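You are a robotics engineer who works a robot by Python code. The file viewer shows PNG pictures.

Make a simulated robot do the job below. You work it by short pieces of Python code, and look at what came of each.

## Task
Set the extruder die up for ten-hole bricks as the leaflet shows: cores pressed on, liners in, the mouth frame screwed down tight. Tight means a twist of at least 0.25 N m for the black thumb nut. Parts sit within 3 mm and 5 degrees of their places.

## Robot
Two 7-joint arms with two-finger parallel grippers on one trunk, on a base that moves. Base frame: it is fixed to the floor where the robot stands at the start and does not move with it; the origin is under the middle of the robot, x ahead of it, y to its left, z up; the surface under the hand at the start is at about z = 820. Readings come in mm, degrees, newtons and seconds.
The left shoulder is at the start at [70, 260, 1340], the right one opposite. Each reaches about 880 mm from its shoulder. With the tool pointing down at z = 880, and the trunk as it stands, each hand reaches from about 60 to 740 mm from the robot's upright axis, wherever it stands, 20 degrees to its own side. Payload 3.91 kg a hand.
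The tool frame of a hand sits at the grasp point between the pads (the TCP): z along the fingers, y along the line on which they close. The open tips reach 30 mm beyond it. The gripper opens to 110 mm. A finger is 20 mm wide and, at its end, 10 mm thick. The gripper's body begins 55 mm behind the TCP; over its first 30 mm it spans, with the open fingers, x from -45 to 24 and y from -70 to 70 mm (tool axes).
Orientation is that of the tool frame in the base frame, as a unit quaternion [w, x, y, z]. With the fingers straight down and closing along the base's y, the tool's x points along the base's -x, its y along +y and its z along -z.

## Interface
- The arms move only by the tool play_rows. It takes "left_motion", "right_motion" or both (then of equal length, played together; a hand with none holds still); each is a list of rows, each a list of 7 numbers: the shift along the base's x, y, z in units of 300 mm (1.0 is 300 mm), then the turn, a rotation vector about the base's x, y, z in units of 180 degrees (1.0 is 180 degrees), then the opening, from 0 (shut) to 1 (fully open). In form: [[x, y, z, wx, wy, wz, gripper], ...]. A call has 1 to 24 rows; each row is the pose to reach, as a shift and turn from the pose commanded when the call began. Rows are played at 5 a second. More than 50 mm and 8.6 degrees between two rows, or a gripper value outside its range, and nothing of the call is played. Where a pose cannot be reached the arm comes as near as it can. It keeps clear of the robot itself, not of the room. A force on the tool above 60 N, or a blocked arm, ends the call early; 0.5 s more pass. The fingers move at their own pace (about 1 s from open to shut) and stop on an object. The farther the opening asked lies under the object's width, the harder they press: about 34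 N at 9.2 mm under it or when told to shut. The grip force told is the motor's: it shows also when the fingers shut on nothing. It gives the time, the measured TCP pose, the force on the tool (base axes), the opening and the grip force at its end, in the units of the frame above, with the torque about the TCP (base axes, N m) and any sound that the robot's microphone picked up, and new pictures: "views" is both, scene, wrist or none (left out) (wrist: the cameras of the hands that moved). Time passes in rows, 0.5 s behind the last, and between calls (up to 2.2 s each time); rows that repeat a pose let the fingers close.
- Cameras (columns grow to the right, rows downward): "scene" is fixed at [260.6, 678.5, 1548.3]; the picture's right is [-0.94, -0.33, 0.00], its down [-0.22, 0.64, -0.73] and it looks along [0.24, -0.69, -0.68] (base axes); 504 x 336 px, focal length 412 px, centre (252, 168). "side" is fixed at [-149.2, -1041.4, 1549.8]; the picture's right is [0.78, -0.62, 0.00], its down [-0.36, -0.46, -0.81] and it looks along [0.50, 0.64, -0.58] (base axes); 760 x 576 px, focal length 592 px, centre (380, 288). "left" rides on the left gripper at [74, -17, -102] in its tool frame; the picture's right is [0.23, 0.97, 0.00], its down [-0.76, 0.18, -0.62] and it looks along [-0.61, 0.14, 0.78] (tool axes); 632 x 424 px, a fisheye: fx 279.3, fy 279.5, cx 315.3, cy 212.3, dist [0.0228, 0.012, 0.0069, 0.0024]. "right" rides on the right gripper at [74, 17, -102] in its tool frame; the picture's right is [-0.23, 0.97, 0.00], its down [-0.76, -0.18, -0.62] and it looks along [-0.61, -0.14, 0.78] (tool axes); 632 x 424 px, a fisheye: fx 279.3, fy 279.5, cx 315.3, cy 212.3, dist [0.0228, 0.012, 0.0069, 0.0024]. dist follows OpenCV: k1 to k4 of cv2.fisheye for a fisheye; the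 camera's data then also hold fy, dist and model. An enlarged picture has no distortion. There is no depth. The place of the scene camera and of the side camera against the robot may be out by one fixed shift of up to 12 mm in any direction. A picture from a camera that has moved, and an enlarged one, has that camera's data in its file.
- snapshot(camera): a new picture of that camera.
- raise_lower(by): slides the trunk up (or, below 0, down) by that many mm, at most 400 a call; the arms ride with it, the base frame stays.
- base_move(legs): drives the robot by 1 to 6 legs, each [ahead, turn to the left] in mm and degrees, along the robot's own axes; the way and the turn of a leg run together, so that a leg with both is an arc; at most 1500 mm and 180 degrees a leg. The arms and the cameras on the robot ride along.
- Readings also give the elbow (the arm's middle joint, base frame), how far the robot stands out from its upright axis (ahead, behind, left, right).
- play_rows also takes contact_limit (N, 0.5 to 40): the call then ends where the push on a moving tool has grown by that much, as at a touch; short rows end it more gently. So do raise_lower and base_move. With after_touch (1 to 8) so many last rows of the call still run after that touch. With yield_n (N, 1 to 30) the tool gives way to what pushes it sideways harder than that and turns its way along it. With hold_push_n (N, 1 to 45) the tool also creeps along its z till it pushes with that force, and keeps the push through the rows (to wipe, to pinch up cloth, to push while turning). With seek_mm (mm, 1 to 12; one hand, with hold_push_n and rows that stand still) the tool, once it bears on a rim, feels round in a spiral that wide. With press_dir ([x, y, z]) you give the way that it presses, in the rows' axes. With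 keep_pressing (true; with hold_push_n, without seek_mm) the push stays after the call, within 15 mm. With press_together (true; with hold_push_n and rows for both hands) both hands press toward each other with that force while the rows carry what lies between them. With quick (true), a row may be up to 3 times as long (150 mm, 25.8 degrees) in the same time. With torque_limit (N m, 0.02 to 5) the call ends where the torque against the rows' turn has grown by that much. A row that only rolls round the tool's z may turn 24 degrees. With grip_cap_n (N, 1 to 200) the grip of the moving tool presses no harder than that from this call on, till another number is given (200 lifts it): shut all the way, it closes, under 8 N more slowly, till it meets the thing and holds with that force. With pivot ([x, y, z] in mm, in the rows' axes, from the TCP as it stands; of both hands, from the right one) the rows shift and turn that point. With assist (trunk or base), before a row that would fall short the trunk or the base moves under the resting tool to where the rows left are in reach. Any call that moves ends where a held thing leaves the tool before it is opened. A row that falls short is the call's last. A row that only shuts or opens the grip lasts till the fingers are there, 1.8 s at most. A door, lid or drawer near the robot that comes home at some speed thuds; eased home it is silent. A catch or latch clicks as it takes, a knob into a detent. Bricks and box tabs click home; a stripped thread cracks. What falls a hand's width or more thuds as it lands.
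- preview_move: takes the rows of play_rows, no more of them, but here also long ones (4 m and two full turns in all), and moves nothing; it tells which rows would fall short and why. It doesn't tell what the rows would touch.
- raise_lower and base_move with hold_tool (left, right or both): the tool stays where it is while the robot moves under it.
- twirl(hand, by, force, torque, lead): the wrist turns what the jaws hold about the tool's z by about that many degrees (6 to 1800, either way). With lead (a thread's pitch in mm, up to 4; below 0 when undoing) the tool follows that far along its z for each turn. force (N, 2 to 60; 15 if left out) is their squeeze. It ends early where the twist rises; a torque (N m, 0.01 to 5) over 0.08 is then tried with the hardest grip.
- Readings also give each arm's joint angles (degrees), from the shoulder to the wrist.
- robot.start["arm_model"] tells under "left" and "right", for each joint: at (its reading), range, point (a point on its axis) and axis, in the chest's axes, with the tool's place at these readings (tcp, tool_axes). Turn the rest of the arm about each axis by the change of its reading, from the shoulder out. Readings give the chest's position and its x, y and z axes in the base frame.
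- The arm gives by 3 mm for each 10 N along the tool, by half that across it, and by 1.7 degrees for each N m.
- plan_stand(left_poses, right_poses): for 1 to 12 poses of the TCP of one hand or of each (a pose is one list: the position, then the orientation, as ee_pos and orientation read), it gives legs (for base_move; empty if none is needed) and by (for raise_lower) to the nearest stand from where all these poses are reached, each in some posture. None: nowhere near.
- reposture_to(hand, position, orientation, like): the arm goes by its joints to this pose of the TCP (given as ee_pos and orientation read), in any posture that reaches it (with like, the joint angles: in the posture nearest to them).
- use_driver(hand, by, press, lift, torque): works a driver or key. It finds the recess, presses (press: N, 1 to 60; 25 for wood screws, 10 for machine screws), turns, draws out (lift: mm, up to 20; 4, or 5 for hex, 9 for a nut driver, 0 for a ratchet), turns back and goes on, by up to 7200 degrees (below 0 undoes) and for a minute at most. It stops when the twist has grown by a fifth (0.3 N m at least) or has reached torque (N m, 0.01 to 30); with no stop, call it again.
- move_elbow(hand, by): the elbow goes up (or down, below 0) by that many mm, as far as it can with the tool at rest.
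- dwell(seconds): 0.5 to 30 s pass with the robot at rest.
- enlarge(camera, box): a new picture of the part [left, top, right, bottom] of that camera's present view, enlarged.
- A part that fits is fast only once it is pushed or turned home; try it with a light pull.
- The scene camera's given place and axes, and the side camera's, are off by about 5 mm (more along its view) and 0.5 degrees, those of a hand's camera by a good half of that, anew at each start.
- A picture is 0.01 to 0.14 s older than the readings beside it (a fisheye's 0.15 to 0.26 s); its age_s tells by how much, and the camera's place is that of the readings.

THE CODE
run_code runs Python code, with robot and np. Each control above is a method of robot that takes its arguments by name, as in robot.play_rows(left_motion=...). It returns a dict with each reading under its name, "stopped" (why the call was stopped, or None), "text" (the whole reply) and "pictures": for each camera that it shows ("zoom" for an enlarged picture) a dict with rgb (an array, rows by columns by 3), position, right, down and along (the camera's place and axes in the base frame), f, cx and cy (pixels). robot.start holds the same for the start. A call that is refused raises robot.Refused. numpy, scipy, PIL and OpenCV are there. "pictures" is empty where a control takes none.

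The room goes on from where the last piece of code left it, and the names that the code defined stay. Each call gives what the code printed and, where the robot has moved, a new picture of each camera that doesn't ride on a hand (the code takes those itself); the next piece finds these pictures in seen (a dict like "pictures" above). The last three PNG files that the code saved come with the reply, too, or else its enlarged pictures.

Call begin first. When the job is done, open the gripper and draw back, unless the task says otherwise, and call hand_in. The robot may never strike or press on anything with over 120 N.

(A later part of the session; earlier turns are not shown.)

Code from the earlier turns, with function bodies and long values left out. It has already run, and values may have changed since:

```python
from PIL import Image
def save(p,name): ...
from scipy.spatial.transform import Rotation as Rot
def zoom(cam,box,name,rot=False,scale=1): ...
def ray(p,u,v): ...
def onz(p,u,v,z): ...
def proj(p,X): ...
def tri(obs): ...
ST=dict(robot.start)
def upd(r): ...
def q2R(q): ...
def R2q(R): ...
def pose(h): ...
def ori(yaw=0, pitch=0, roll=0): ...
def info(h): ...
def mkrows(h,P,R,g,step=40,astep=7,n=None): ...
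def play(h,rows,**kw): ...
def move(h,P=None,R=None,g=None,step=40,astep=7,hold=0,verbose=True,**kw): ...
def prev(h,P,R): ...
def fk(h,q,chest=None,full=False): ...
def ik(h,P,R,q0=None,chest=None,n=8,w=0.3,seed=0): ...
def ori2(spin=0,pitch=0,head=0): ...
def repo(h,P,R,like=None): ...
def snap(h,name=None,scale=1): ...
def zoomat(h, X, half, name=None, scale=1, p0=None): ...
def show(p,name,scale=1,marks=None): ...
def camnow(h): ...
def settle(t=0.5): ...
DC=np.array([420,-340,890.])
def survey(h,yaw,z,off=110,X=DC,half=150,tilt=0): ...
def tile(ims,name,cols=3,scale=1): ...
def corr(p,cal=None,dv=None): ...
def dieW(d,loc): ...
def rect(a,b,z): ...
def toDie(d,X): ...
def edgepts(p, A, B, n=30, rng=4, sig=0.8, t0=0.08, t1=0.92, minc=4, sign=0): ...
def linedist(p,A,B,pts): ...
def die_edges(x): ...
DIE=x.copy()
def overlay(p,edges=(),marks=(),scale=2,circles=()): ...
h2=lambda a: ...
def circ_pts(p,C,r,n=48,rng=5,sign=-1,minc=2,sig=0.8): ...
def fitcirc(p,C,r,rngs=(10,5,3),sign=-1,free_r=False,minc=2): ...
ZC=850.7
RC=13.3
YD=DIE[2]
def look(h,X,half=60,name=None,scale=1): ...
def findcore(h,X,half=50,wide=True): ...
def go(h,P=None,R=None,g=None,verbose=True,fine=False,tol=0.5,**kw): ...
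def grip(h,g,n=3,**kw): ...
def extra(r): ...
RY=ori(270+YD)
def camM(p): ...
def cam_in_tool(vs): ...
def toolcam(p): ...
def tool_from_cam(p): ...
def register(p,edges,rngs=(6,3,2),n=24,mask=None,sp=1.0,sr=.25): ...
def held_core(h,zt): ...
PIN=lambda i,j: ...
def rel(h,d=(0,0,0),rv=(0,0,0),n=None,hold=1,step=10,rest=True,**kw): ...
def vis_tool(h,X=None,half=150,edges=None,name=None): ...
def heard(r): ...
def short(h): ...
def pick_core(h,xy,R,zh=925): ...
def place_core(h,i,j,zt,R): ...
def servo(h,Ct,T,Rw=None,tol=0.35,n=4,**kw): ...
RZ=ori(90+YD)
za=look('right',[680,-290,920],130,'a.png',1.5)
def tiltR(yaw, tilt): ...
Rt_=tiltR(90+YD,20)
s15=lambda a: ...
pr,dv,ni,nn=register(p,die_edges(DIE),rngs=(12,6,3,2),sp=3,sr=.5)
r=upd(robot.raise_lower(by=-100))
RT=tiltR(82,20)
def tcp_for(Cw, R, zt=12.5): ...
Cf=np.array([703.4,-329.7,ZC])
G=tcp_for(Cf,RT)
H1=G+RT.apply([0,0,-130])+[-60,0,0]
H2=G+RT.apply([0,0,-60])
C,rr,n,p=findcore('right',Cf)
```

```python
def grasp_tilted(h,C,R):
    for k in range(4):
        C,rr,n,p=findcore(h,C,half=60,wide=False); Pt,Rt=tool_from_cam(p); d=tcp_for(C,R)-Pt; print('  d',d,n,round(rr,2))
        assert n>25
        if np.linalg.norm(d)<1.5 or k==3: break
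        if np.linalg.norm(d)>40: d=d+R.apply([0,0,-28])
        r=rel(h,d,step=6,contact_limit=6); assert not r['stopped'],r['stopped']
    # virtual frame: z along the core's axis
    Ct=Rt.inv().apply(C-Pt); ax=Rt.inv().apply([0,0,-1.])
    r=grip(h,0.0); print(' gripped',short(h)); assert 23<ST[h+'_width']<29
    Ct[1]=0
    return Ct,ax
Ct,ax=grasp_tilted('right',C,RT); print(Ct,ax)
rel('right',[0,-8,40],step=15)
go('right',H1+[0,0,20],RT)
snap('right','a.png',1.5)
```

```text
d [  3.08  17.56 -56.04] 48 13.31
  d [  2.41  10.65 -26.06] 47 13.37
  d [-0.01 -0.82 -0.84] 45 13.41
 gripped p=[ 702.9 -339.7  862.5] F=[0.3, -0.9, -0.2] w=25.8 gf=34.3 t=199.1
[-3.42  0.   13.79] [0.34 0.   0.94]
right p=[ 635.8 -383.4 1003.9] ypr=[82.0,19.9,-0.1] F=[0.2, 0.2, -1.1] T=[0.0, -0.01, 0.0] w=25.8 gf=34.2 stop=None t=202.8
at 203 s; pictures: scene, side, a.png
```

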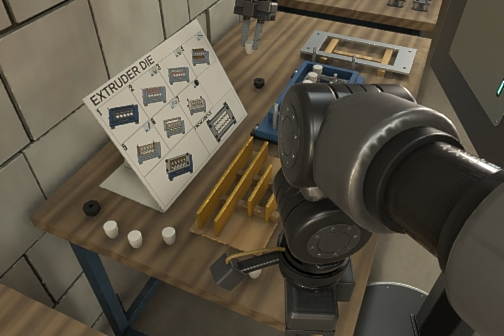

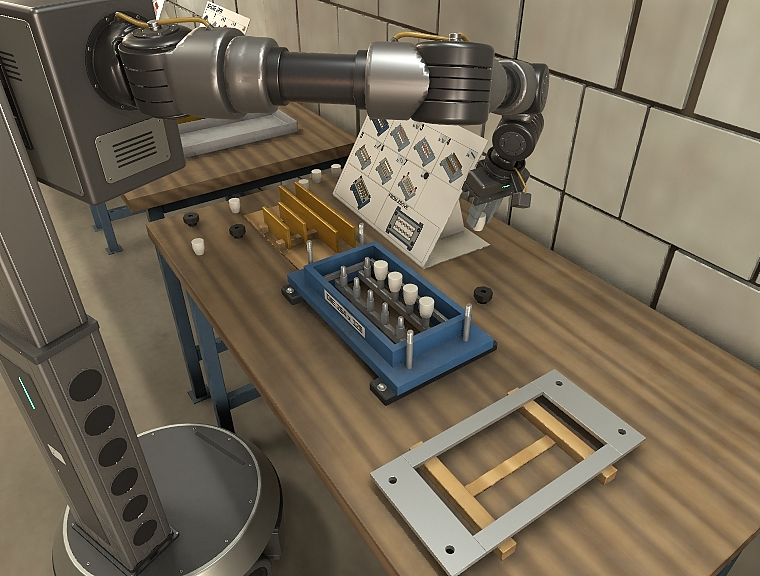

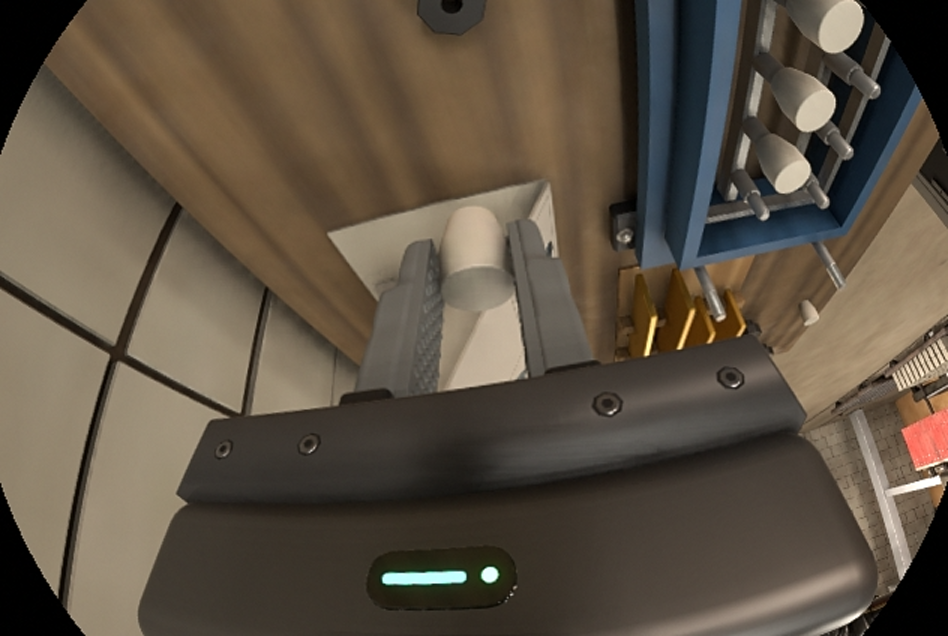

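```python
def held_core2(h,Ct,ax):
    P,R=pose(h); p=zoomat(h,P+R.apply(Ct),65); q=toolcam(p)
    Rv,_=Rot.align_vectors([ax,[0,1,0]],[[0,0,1],[0,1,0]]); Ri=Rv.inv()
    for k in('position','right','down','along'): q[k]=Ri.apply(q[k])
    C,r,n=fitcirc(q,Ri.apply(Ct),RC,(12,8,4),sign=0,free_r=True,minc=1)
    Image.fromarray(overlay(q,circles=[(C,r)],scale=1)).save('b.png')
    return Rv.apply(C),r,n
def place_core2(h,i,j,Ct,ax,R):
    T=PIN(i,j); off=R.apply(Ct+ax*30.5)
    go(h,T+[0,0,57]-off,R,verbose=False); go(h,T+[0,0,12]-off,R,verbose=False)
    C2,rr,n=held_core2(h,Ct,ax); print(' held',C2,C2-Ct,round(rr,2),n); assert n>20 and np.linalg.norm(C2-Ct)<2.5
    Cb=C2+ax*30.5
    Pt,Rt,d=servo(h,Cb,T+[0,0,4],R,tol=.6)
    r=rel(h,[0,0,-28],step=2,hold=0,contact_limit=8); print(' down',short(h),heard(r)); settle()
    Pt,Rt,dv,ni,pr=vis_tool(h); e=Pt+Rt.apply(Cb)-T; print(' depth',e)
    assert e[2]<-10,'not on pin'
    r=rel(h,[0,0,-10],step=1.5,hold=0,contact_limit=18); print(' press',short(h),heard(r)); settle()
    Pt,Rt,dv,ni,pr=vis_tool(h); e=Pt+Rt.apply(Cb)-T; print(' depth',e)
    assert e[2]<-15.5,'not home'
    grip(h,0.35); rel(h,[0,0,75],step=20)
    p=look(h,T,150); pr,dv,ni,nn=register(p,die_edges(DIE)); C,rr,n=fitcirc(pr,[T[0],T[1],914.5],RC,(4,3,2),free_r=True); print(' seated',C-T,round(rr,2),n)
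    show(pr,'a.png')
RT2=tiltR(90+YD,20)
print(prev('right',PIN(1,2)+[0,-15,100],RT2))
go('right',[520,-350,1005],RT2)
place_core2('right',1,2,Ct,ax,RT2)
```

```text
every row is in reach
right p=[ 519.1 -349.5 1006.8] ypr=[85.0,20.1,0.6] F=[-0.1, 0.4, -1.0] T=[-0.01, 0.03, 0.02] w=25.8 gf=33.9 stop=None t=204.7
 held [-4.52 -0.14 14.19] [-1.09 -0.14  0.4 ] 12.67 37
  servo [ 1.   -2.48 -6.6 ] [-0.05 -0.02 -0.2 ] dv [-0.06  0.37 -0.57  0.04 -0.01  0.08] 123 read-vis [-1.66 -2.07 -0.48]
  servo [-0.67  0.47  0.26] [-0.13  0.13 -0.22] dv [-0.71  0.99 -0.26 -0.07 -0.06  0.02] 106 read-vis [-0.73 -1.76  1.  ]
  servo [-0.64 -0.77 -0.32] [-0.13  0.02 -0.21] dv [-0.03  0.4  -0.44  0.04  0.05  0.01] 109 read-vis [-1.38 -2.31 -0.59]
  servo [ 0.04 -0.65  0.31] [ 0.05  0.09 -0.16] dv [-0.35 -0.51 -0.21  0.09 -0.05 -0.01] 107 read-vis [-1.53 -1.91  0.12]
 down p=[ 456.5 -258.3  926.7] F=[0.0, 2.1, 0.1] w=25.8 gf=34.2 t=214.5 ['heard: snap']
 depth [  0.21   0.69 -16.9 ]
 press p=[ 456.5 -258.3  926.7] F=[0.6, 1.6, 1.7] w=25.3 gf=34.1 t=216.8 []
 depth [  0.34   0.76 -17.  ]
 seated [-0.02 -0.41 13.5 ] 13.45 46
at 221 s; pictures: scene, side, b.png, a.png
```

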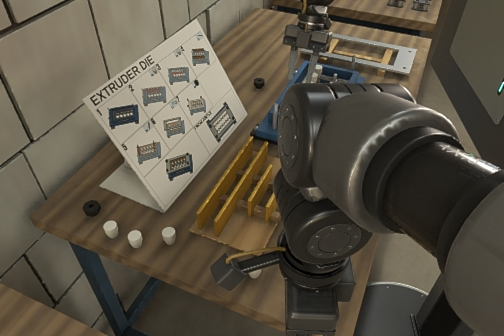

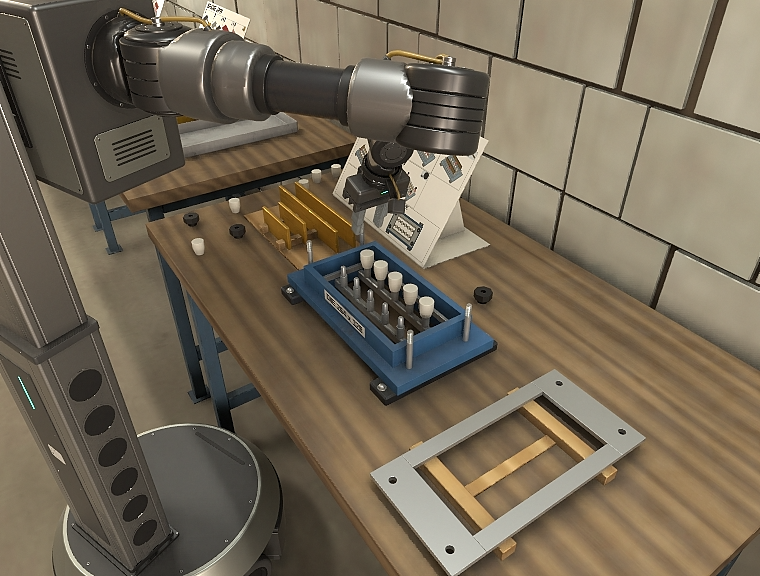

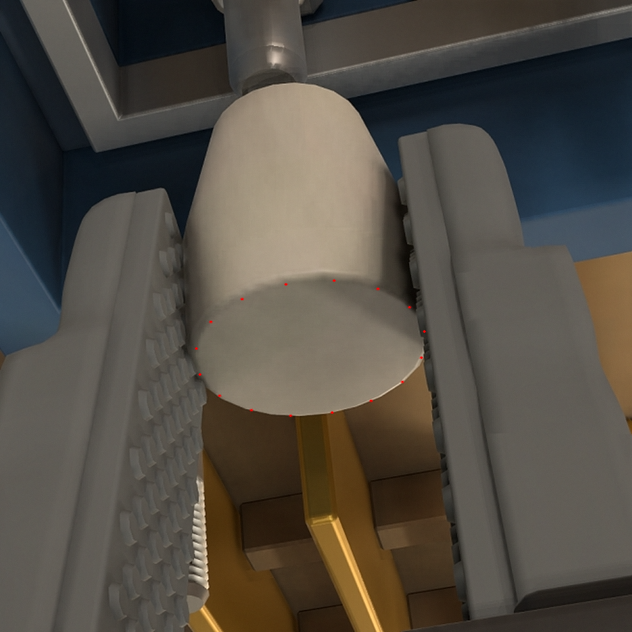

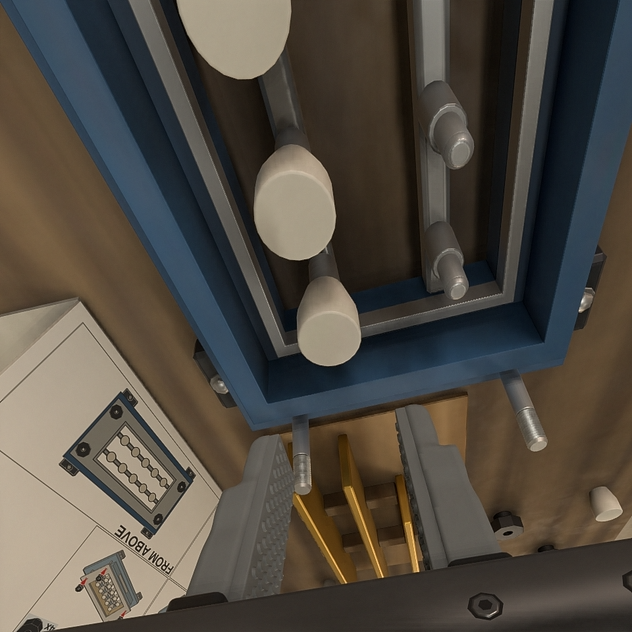

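```python
r=upd(robot.raise_lower(by=60)); settle()
print(prev('left',[200,520,1150],pose('left')[1]))
go('left',[200,520,1150]); 
go('right',[440,-200,1060],ori(135),verbose=False)
go('right',[440,40,1080],ori(180)); print(ST['right_joint angles'])
W1=look('right',[440,60,860],150,'a.png',1.5); W1f=corr(camnow('right'))
go('right',[400,100,1080],RY); print(ST['right_joint angles'])
W2=look('right',[430,80,860],150,'b.png',1.5); W2f=corr(camnow('right')); show(W2f,'c.png',1.5)
```

```text
every row is in reach
left p=[ 197.   520.9 1148.5] ypr=[-163.2,0.1,-0.0] F=[0.0, -1.1, -0.5] T=[-0.01, 0.03, 0.01] w=110.0 gf=0.1 stop=None t=225.3
right p=[ 440.4   39.7 1078.1] ypr=[179.8,-0.0,0.0] F=[-0.3, -0.4, -0.5] T=[0.0, 0.04, 0.01] w=38.4 gf=0.0 stop=None t=230.7
[98.6, 11.2, -111.6, 113.8, -68.4, -0.1, 27.9]
right p=[ 398.7  101.  1081.7] ypr=[-94.5,0.2,0.0] F=[0.4, 0.4, 1.2] T=[0.02, 0.0, -0.04] w=38.4 gf=0.1 stop=None t=234.4
[102.1, -0.9, -114.7, 110.7, -62.6, 2.9, -49.1]
at 234 s; pictures: scene, side, a.png, b.png, c.png
```

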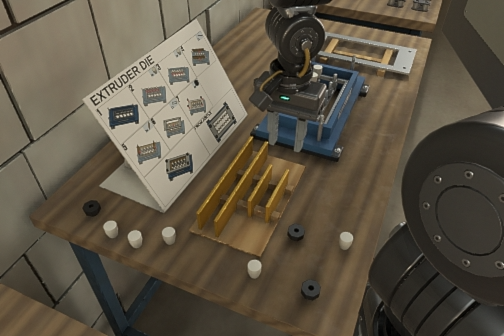

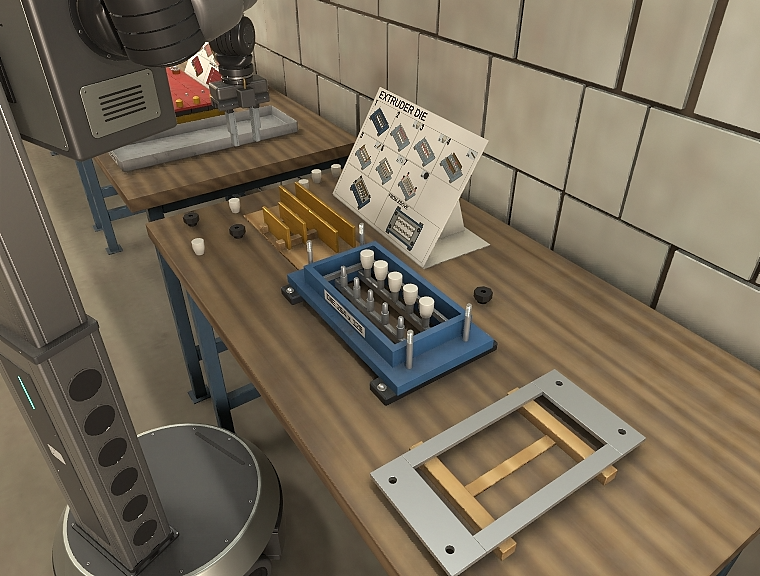

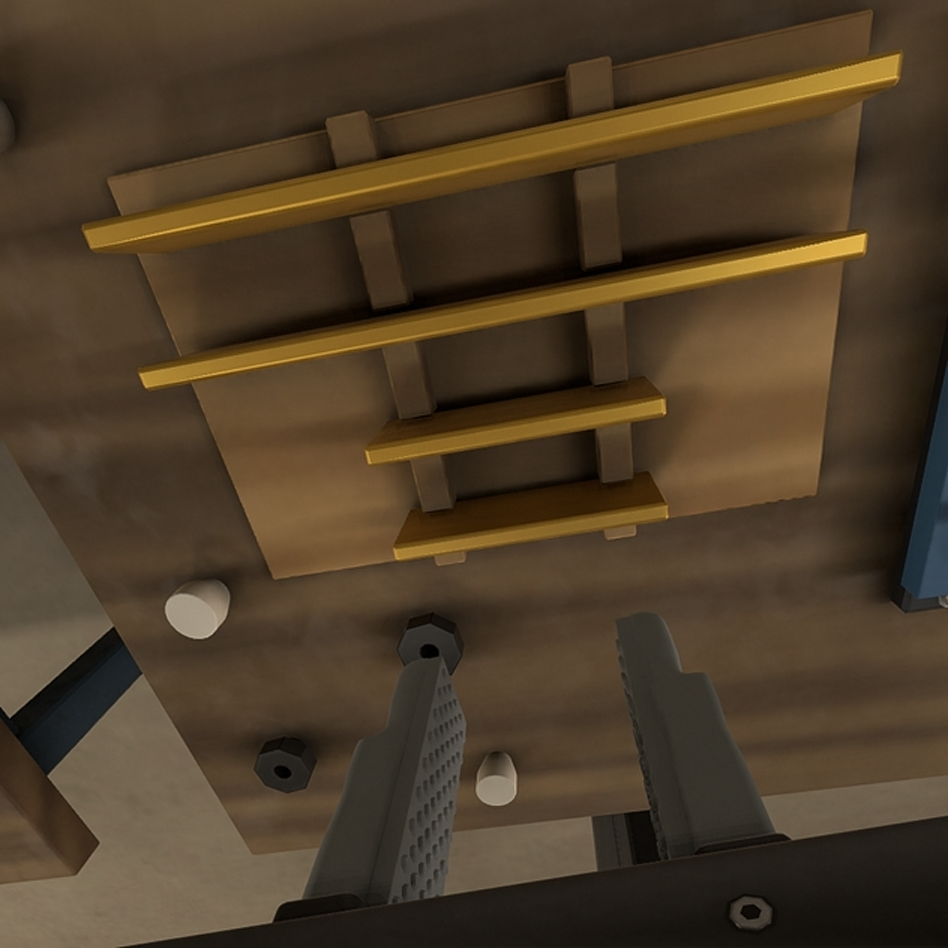

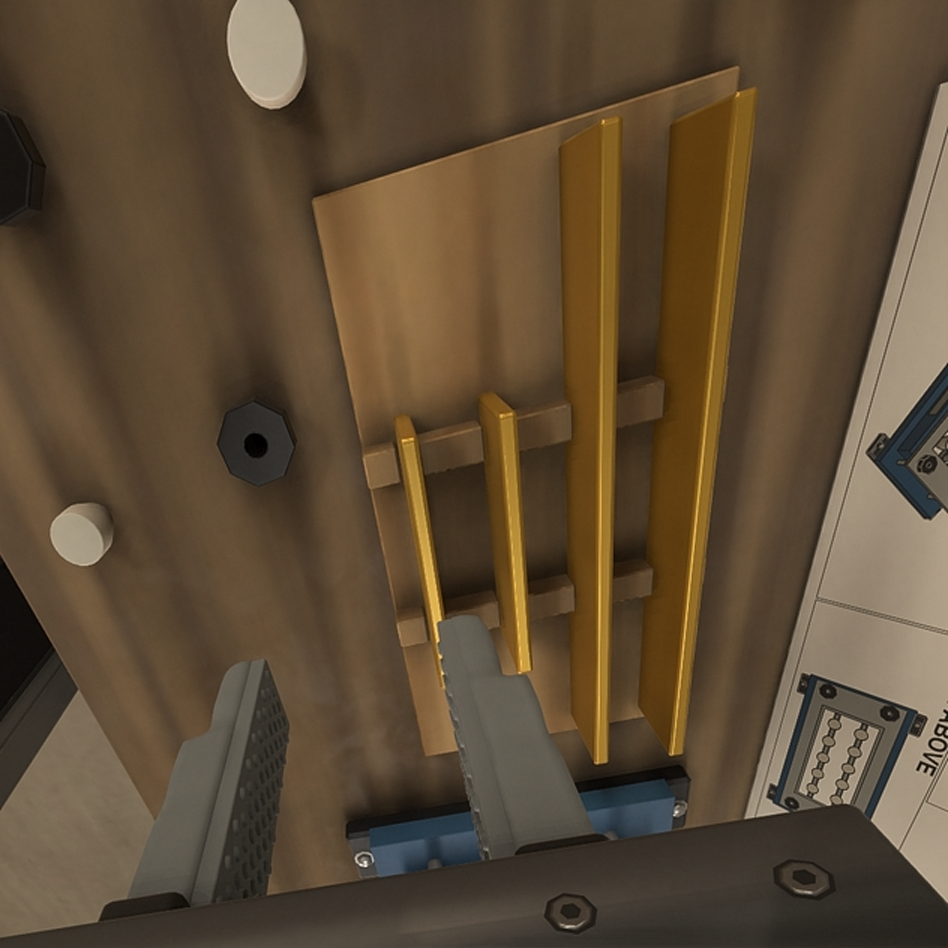

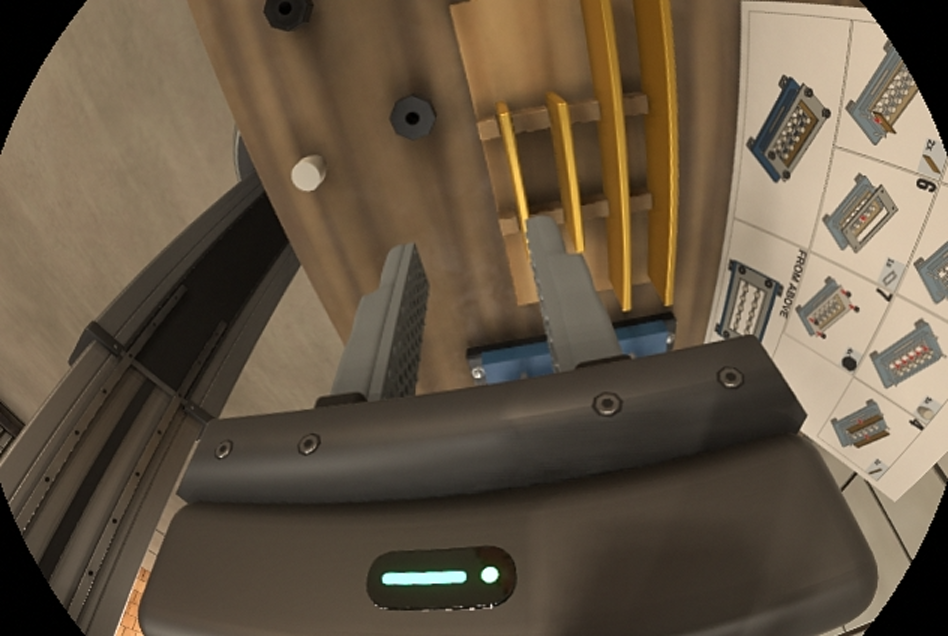

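```python
c5=fitcirc(W1,onz(W1,*s15((496,789)),ZC),RC,(4,3,2),free_r=True); c6=fitcirc(W1,onz(W1,*s15((191,616)),ZC),RC,(4,3,2),free_r=True); print(c5,c6)
print('nuts',tri([(W1,*s15((430,652))),(W2,*s15((256,445)))]),onz(W1,*s15((283,772)),843))
for a,b in [((90,240),(745,91)),((898,66),(676,754)),((147,381),(611,121)),((863,243),(601,763)),((370,456),(507,415)),((663,407),(524,671)),((398,552),(407,441))]:
    print('liner end',tri([(W1,*s15(a)),(W2,*s15(b))]))
print(prev('right',[c5[0][0],c5[0][1],863],RY))
go('right',[c5[0][0]+10,c5[0][1],980],RY); print(ST['right_joint angles'])
zt=pick_core('right',c5[0],RY)
go('right',[300,50,1000],RY,verbose=False)
print(prev('right',PIN(-1,-2)+[0,0,50],RY))
place_core('right',-1,-2,zt,RY)
```

```text
(array([252.91, 111.45, 850.7 ]), np.float64(13.24594009253185), np.int64(38)) (array([410.98, 239.75, 850.7 ]), np.float64(13.242849903655243), np.int64(41))
nuts (array([356.19, 123.22, 841.39]), array([0.38, 0.38])) [295.2  246.49 843.  ]
liner end (array([558.24, 177.37, 878.02]), array([0.64, 0.64]))
liner end (array([535.6 , -99.81, 879.93]), array([0.12, 0.12]))
liner end (array([515.18, 183.34, 878.55]), array([1.01, 1.01]))
liner end (array([492.71, -92.41, 880.51]), array([0.16, 0.16]))
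liner end (array([468.33, 107.05, 877.88]), array([0.66, 0.66]))
liner end (array([457.64, -17.14, 878.81]), array([0.3, 0.3]))
liner end (array([425.98, 110.26, 876.82]), array([0.23, 0.23]))
every row is in reach
right p=[264.9 110.8 979.9] ypr=[-94.5,0.2,0.0] F=[0.1, -0.2, 1.1] T=[0.03, -0.02, -0.01] w=38.4 gf=0.1 stop=None t=236.6
[85.6, -15.9, -118.5, 113.5, -66.2, -14.4, -31.4]
 core [253.01 111.63 850.7 ] 13.31 48
  d [  0.19   0.22 -25.44] 47
  d [0.91 0.72 0.04] 47
 gripped p=[249.9 112.4 864.1] F=[-0.2, -1.1, 0.5] w=25.3 gf=34.0 t=242.0
every row is in reach
 held [-0.01 -0.04 12.26] 12.96 32
  servo [-0.97 -0.73 -6.7 ] [-0.08 -0.07  0.17] dv [-0.23  0.78  0.14 -0.14 -0.02  0.07] 115 read-vis [-1.66 -0.05 -0.46]
  servo [ 1.29 -0.3   0.43] [-0.09  0.03  0.13] dv [ 0.12  0.37 -0.34 -0.03 -0.02  0.02] 107 read-vis [-0.21 -0.62  0.47]
  servo [ 0.66  0.78 -0.07] [-0.14  0.03  0.13] dv [-0.03  0.35 -0.19 -0.01  0.   -0.03] 109 read-vis [-1.55 -0.09  0.06]
  servo [-0.23 -0.27 -0.68] [-0.25  0.1   0.13] dv [-0.02  0.59 -0.47 -0.05  0.    0.  ] 110 read-vis [-1.48 -0.86 -0.84]
 down p=[ 386.3 -436.   927.8] F=[0.4, -0.3, 0.4] w=25.3 gf=34.2 t=258.5 ['heard: snap']
 depth [  0.19   0.22 -16.51]
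 press p=[ 386.3 -435.9  927.8] F=[1.0, -0.6, 3.0] w=25.3 gf=34.2 t=260.8 []
 depth [  0.29   0.25 -16.57]
 seated [ 0.06  0.31 13.5 ] 13.31 38
at 265 s; pictures: scene, side, a.png
```

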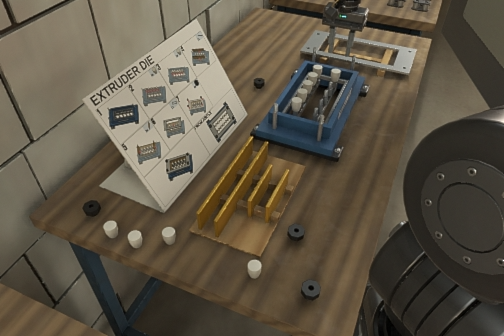

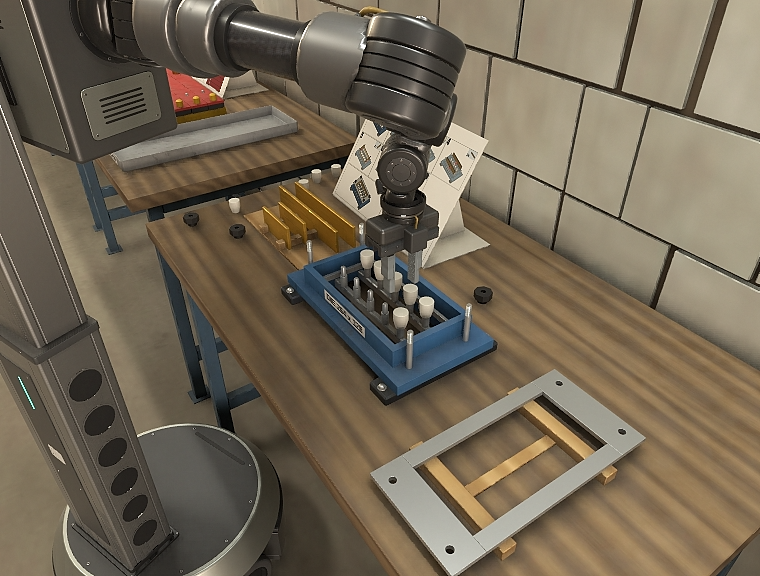

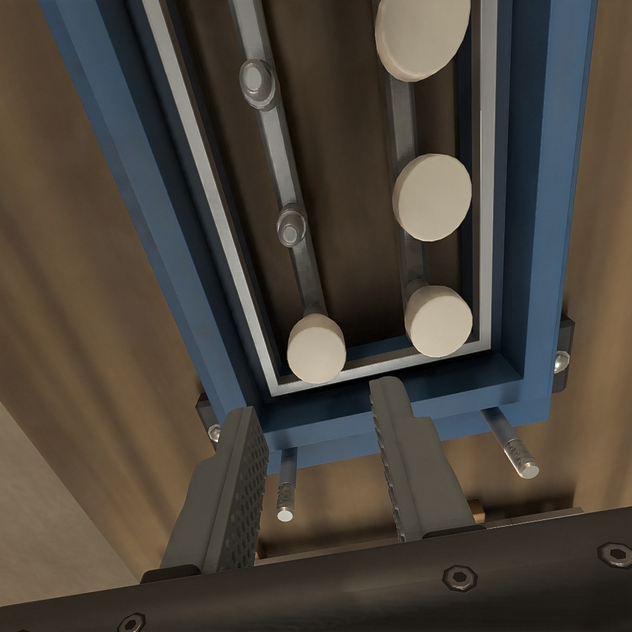

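```python
go('right',[400,-100,1010],RY,verbose=False)
print(prev('right',[411,240,863],RY))
go('right',[411,240,990],RY); print(ST['right_joint angles'])
zt=pick_core('right',c6[0],RY)
go('right',[400,220,1005],RY,verbose=False)
place_core('right',-1,-1,zt,RY)
```

```text
right hand would fall short: row 5 (row 5: the arm would meet the robot's body; short by 9.0 mm and 0.0 degrees; the last pose is in reach with the trunk moved by -50.0 mm; with assist the robot looks for a place from which the rows are in reach)
right p=[416.1 239.2 990.6] ypr=[-94.2,-0.0,0.0] F=[1.1, -0.1, 0.4] T=[0.02, -0.02, -0.02] w=38.6 gf=0.0 stop=None t=271.3
[85.5, -20.2, -113.9, 65.9, -67.8, 5.0, -71.1]
 core [410.42 239.43 850.7 ] 13.36 48
  d [  1.14  -0.51 -24.2 ] 47
  d [  1.03  -0.58 -24.3 ] 47
  d [  1.02  -0.71 -22.8 ] 47
 gripped p=[408.9 241.  888.3] F=[-0.4, 0.7, 0.7] w=0.0 gf=25.2 t=279.1
Traceback (most recent call last):
  File "code37", line 4, in <module>
    zt=pick_core('right',c6[0],RY)
  File "code27", line 18, in pick_core
    r=grip(h,0.0); print(' gripped',short(h)); assert 23<ST[h+'_width']<29
                                                      ^^^^^^^^^^^^^^^^^^^^
AssertionError
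at 279 s; pictures: scene, side, 509_zoom.png, 513_zoom.png, 517_zoom.png
```

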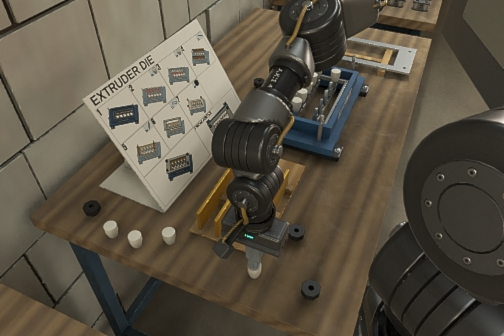

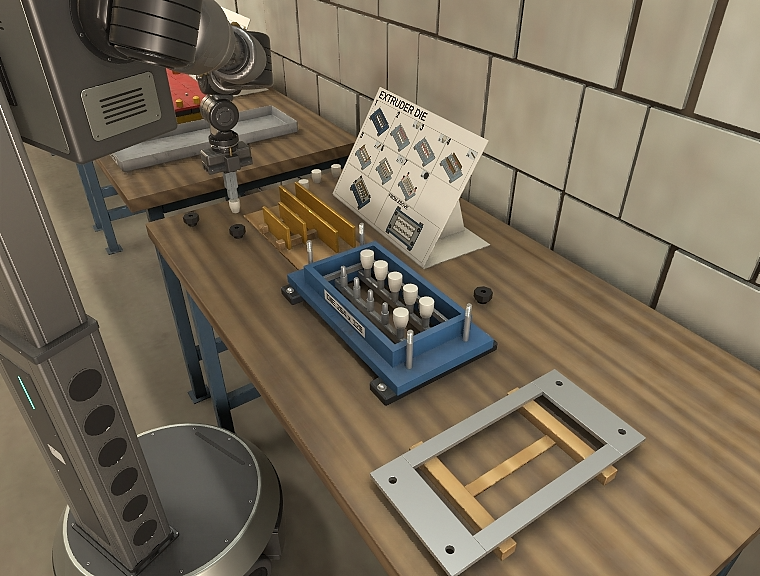

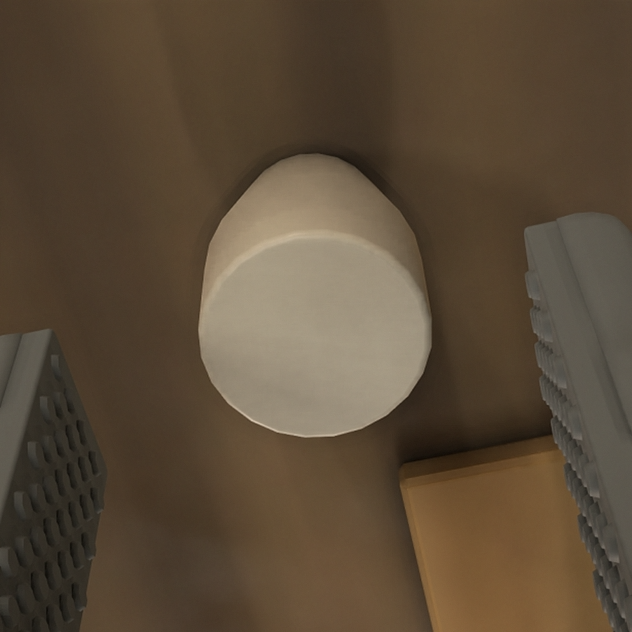

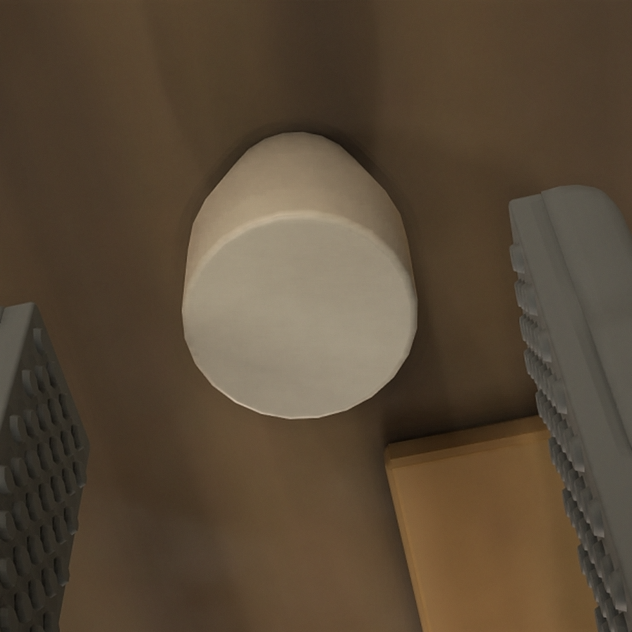

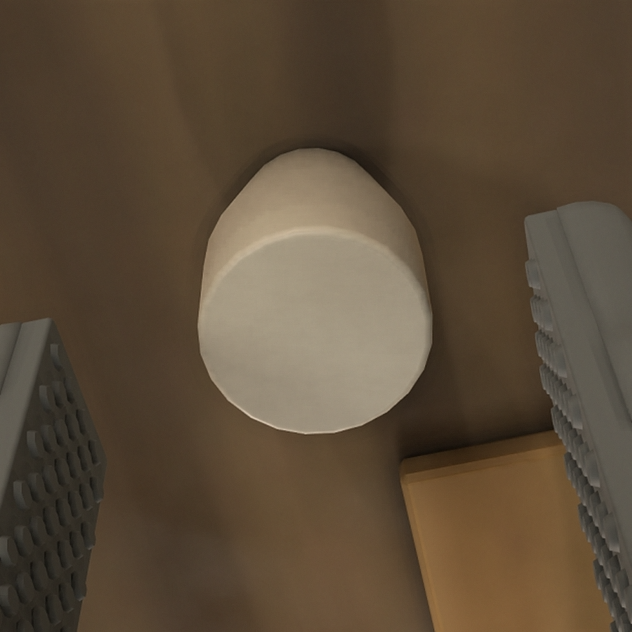

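```python
_rel=rel
def rel(h,*a,**k):
    r=_rel(h,*a,**k)
    for l in r['text'].split('\n'):
        if 'out of reach' in l: print('!!',l); raise RuntimeError('short')
    return r
rel('right',[0,0,110],step=25)
r=upd(robot.raise_lower(by=-75)); settle(); print(info('right'))
print(prev('right',[411,240,860],RY))
zt=pick_core('right',c6[0],RY)
go('right',[400,220,1005],RY,verbose=False)
print(prev('right',PIN(-1,-1)+[0,0,100],RY))
snap('right','a.png')
```

```text
right p=[409.5 242.5 920.9] ypr=[-94.8,-0.0,0.2] F=[0.8, 0.2, -1.0] T=[0.01, 0.0, 0.03] w=0.0 gf=25.4 stop=None t=283.5
every row is in reach
 core [410.1  241.95 850.7 ] 13.45 48
  d [  0.19  -0.87 -21.65] 48
  d [ 0.55  0.67 -0.11] 48
 gripped p=[408.2 240.7 863.1] F=[0.5, 0.2, 0.5] w=25.7 gf=33.6 t=289.2
right hand would fall short: row 6, 7 (row 6: joint 3, 4 at its end (1 is at the shoulder); short by 57.0 mm and 0.0 degrees; another posture of the arm reaches the last pose; with assist the robot looks for a place from which the rows are in reach)
at 293 s; pictures: scene, side, a.png
```

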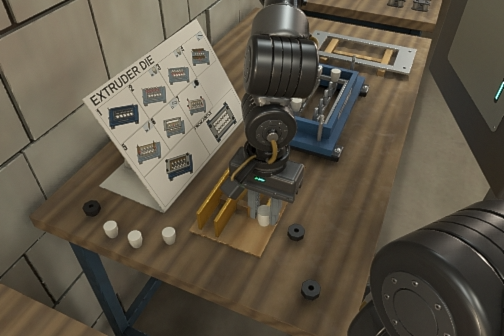

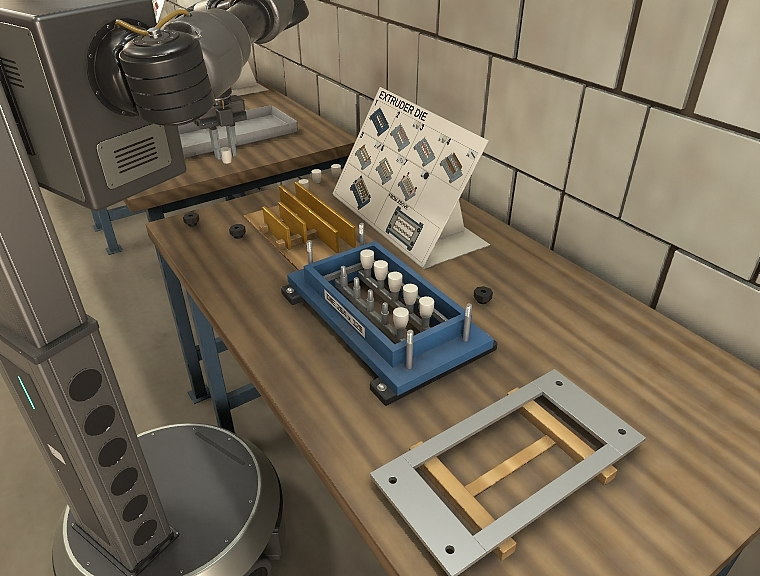

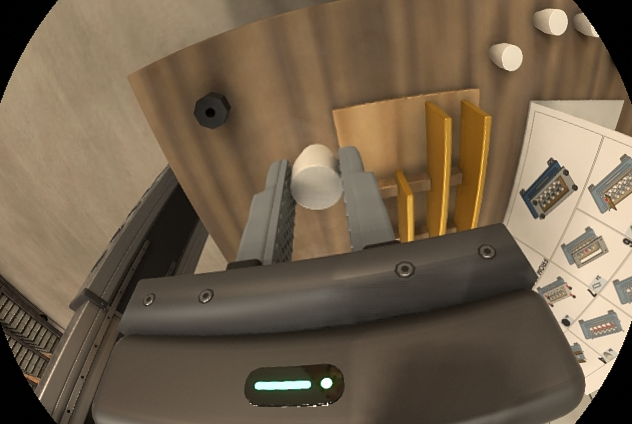

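```python
pf=corr(camnow('right'))
print([onz(pf,*a,ZC) for a in [(508,57),(554,21)]])
r=upd(robot.raise_lower(by=90)); settle(); print(info('right'))
go('right',[410,50,1005],RY)
print(prev('right',PIN(-1,-1)+[0,0,100],RY))
go('right',[410,-200,1003],RY); print(ST['right_joint angles'])
place_core('right',-1,-1,zt,RY)
```

```text
[array([600.1 , 225.65, 850.7 ]), array([661.1 , 257.08, 850.7 ])]
right p=[ 398.   220.1 1097.5] ypr=[-94.8,-0.1,-0.1] F=[0.1, 0.3, -0.6] T=[0.06, 0.0, 0.01] w=25.7 gf=34.3 stop=None t=295.1
right p=[ 409.8   50.7 1005.1] ypr=[-94.8,-0.1,-0.1] F=[-0.1, 0.1, 0.0] T=[-0.01, 0.0, 0.0] w=25.7 gf=33.6 stop=None t=297.3
every row is in reach
right p=[ 408.3 -198.9 1003. ] ypr=[-94.3,0.1,0.1] F=[0.2, 0.1, -1.2] T=[-0.01, -0.01, -0.04] w=25.7 gf=33.5 stop=None t=299.9
[89.0, 46.9, -124.7, 133.3, -63.2, -24.2, -78.1]
 held [-0.08 -0.   12.41] 12.96 33
  servo [  0.77  -1.89 -11.67] [-0.03  0.06  0.17] dv [ 0.33 -0.23 -0.27 -0.07  0.03  0.01] 118 read-vis [-0.85 -1.37  0.53]
  servo [-0.54  0.19  0.84] [ 0.14 -0.    0.18] dv [ 0.19  1.42 -0.3  -0.19 -0.08  0.06] 101 read-vis [-0.4   1.58  0.14]
 down p=[ 389.9 -387.9  927.2] F=[0.8, -0.9, 0.9] w=25.3 gf=34.1 t=308.6 ['heard: snap']
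 depth [  0.23   0.13 -16.92]
 press p=[ 389.9 -387.8  927. ] F=[-1.0, -3.8, -0.3] w=25.6 gf=34.0 t=310.8 []
 depth [  0.36  -0.16 -17.11]
 seated [ 0.06  0.04 13.5 ] 13.28 47
at 315 s; pictures: scene, side, a.png
```

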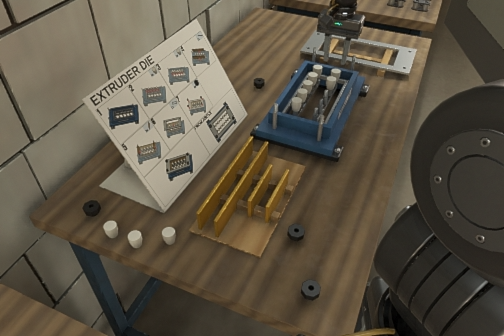

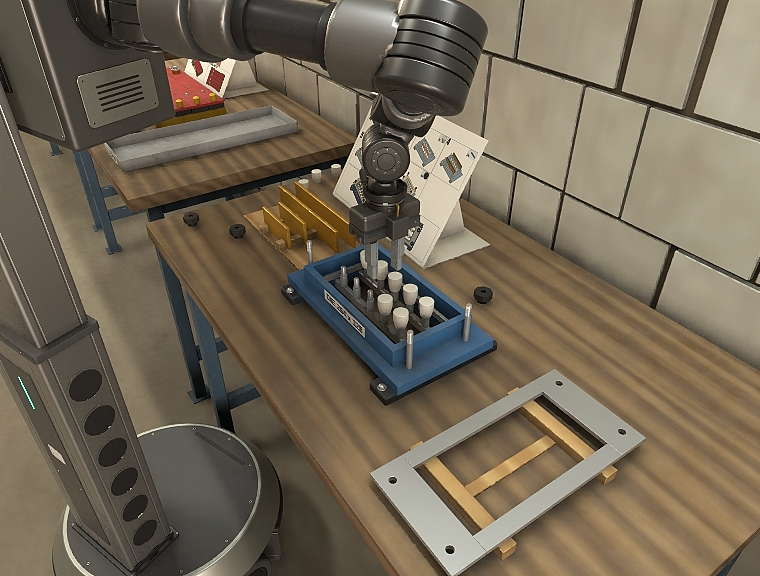

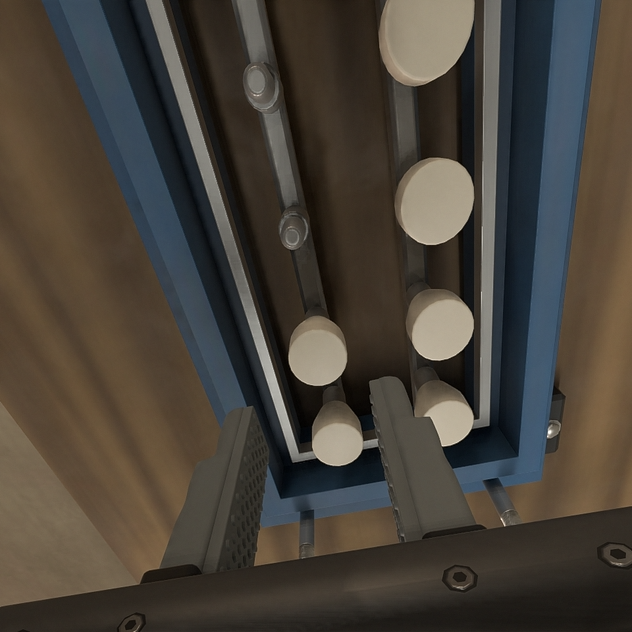

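```python
go('right',[430,-390,1090],RY); print(ST['right_joint angles'],ST['left_ee_pos'],ST['chest position'])
r=upd(robot.base_move(legs=[[0,-52]])); settle(); print(r['text'])
for P in [PIN(-1,0)+[0,0,25],PIN(-1,0)+[0,0,100],[600,226,863],[735,250,863],[820,205,860]]:
    for cz in [1390,1330,1270]:
        s=ik('left',np.array(P,float),ori(90+YD),q0=ST['left_joint angles'],chest=(np.array([0,0,cz]),np.array(ST['chest axes']).T),n=2)
        print(np.round(P),cz,[(a[0].round(),round(a[1])) for a in s][:1])
```

```text
right p=[ 429.8 -387.9 1091.1] ypr=[-94.8,0.1,0.3] F=[0.2, -0.2, 0.0] T=[-0.01, 0.01, 0.0] w=38.3 gf=0.1 stop=None t=316.3
[92.0, 87.4, -103.1, 129.9, -81.2, -7.4, -116.5] [198.2, 522.7, 1164.6] [0.5, -0.2, 1401.5]
time_s: 319.4
left_ee_pos: [532.5, 168.0, 1163.6]
left_orientation: [-0.001, 0.954, -0.299, -0.001]
left_contact_force: [0.5, -0.4, 0.2]
left_wrist_torque: [-0.03, -0.02, 0.01]
left_width: 110.0
left_finger_force: 0.0
left_joint angles: [125.1, 74.3, -126.1, 135.1, -82.3, 5.0, -31.5]
left_elbow: [506.6, 398.9, 1460.5]
right_ee_pos: [-38.8, -579.3, 1090.2]
right_orientation: [0.002, 0.958, 0.288, 0.0]
right_contact_force: [-0.3, 0.5, -0.5]
right_wrist_torque: [0.0, -0.01, -0.03]
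right_width: 38.3
right_finger_force: 0.2
right_joint angles: [91.8, 87.3, -103.0, 129.9, -81.2, -7.4, -116.4]
right_elbow: [-266.0, -588.3, 1396.2]
trunk travel left (down, up): [-912.0, 28.0]
robot x, y, heading: [-0.1, -2.7, -34.8]
stands out: [440.0, 284.0, 692.0, 708.0]
chest position: [0.4, -0.7, 1401.5]
chest axes: [[0.8192, -0.5736, 0.0], [0.5736, 0.8192, 0.0004], [-0.0002, -0.0003, 1.0]]
[ 395. -340.  926.] 1390 [(array([  74.,  -15., -111.,   50.,  -68.,   -1.,  -82.]), 8)]
[ 395. -340.  926.] 1330 [(array([  84.,  -13., -114.,   63.,  -67.,    5.,  -72.]), 10)]
[ 395. -340.  926.] 1270 [(array([  93.,  -12., -116.,   71.,  -66.,   12.,  -65.]), 11)]
[ 395. -340. 1001.] 1390 [(array([  87.,  -13., -115.,   65.,  -67.,    7.,  -70.]), 10)]
[ 395. -340. 1001.] 1330 [(array([  96.,  -12., -116.,   72.,  -66.,   13.,  -64.]), 11)]
[ 395. -340. 1001.] 1270 [(array([ 104.,  -12., -116.,   77.,  -65.,   20.,  -60.]), 11)]
[600 226 863] 1390 [(array([  51.,   68.,  -94.,   89.,  -49.,  -13., -133.]), 35)]
[600 226 863] 1330 [(array([  60.,   74.,  -95.,   98.,  -57.,  -13., -128.]), 27)]
[600 226 863] 1270 [(array([  74.,   78., -102.,  106.,  -64.,  -10., -123.]), 20)]
[735 250 863] 1390 [(array([  65.,   54., -113.,   50.,  -46.,   14., -145.]), 27)]
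[735 250 863] 1330 [(array([  73.,   61., -111.,   61.,  -54.,    9., -145.]), 27)]
[735 250 863] 1270 [(array([  83.,   65., -113.,   69.,  -62.,    7., -144.]), 22)]
[820 205 860] 1390 []
[820 205 860] 1330 [(array([  71.,   36., -144.,   20.,  -37.,   47., -133.]), 3)]
[820 205 860] 1270 [(array([  81.,   42., -132.,   30.,  -55.,   36., -148.]), 15)]
at 320 s; pictures: scene, side
```

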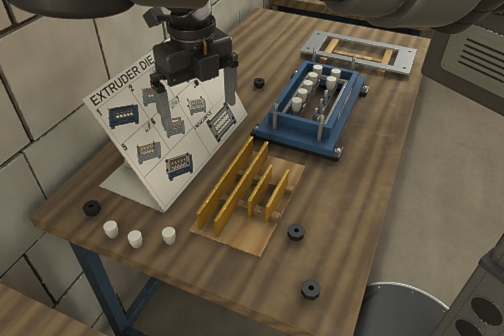

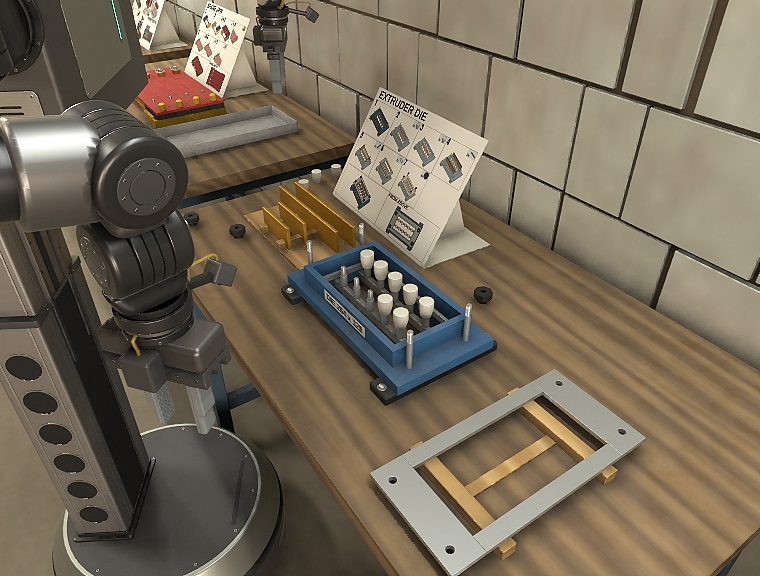

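```python
go('left',[480,0,1100],ori(180),g=0.45)
r=upd(robot.raise_lower(by=-60)); settle()
LV=[]
for yaw,P in [(180,[440,-290,1060]),(225,[420,-270,1080]),(265,[430,-250,1060]),(135,[450,-310,1060]),(90,[420,-320,1060]),(265,[410,-300,1000])]:
    t=prev('left',P,ori(yaw))
    if 'every row' not in t: print(yaw,t); continue
    go('left',P,ori(yaw)); print(ST['left_joint angles'])
    settle(); LV.append(zoomat('left',DC,140))
tile([v['rgb'] for v in LV],'a.png')
```

```text
left p=[ 478.1   -0.9 1100.1] ypr=[-179.9,0.1,0.3] F=[0.5, 0.4, 1.0] T=[0.0, -0.01, 0.01] w=49.5 gf=0.0 stop=None t=322.0
left p=[ 438.7 -290.1 1058.4] ypr=[-179.8,-0.3,-0.2] F=[0.3, -0.5, 0.1] T=[0.0, -0.05, -0.04] w=49.5 gf=0.2 stop=None t=326.6
[101.9, -1.8, -114.7, 84.7, -66.3, 13.9, 32.0]
left p=[ 422.5 -268.3 1081.1] ypr=[-135.1,-0.1,-0.3] F=[-0.3, 0.2, -0.4] T=[0.02, -0.01, -0.01] w=49.5 gf=0.0 stop=None t=329.5
[102.5, 1.6, -108.6, 92.6, -71.6, 11.9, 80.7]
left p=[ 429.8 -251.6 1062.1] ypr=[-95.1,-0.0,0.0] F=[-0.1, 0.7, 0.0] T=[-0.02, 0.02, 0.01] w=49.5 gf=0.1 stop=None t=332.3
[100.8, 4.1, -110.3, 95.7, -69.6, 8.7, 121.1]
left p=[ 449.7 -310.1 1057.2] ypr=[135.1,0.2,-0.3] F=[0.4, 0.9, 0.0] T=[-0.01, 0.02, 0.01] w=49.5 gf=0.0 stop=None t=337.5
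[107.9, -7.7, -128.3, 80.4, -52.4, 24.0, -10.0]
left p=[ 419.5 -320.2 1059.7] ypr=[90.0,-0.0,0.2] F=[0.3, 1.1, -1.0] T=[0.0, -0.03, 0.0] w=49.5 gf=0.2 stop=None t=340.6
[107.0, -9.1, -124.1, 81.7, -55.4, 21.7, -52.7]
left p=[ 409.4 -299.4 1000.8] ypr=[-95.3,-0.2,0.1] F=[0.1, 0.8, 0.2] T=[0.0, 0.0, -0.01] w=49.5 gf=0.0 stop=None t=347.9
[92.6, -4.7, -111.6, 80.7, -69.1, 6.0, 115.7]
at 348 s; pictures: scene, side, a.png
```

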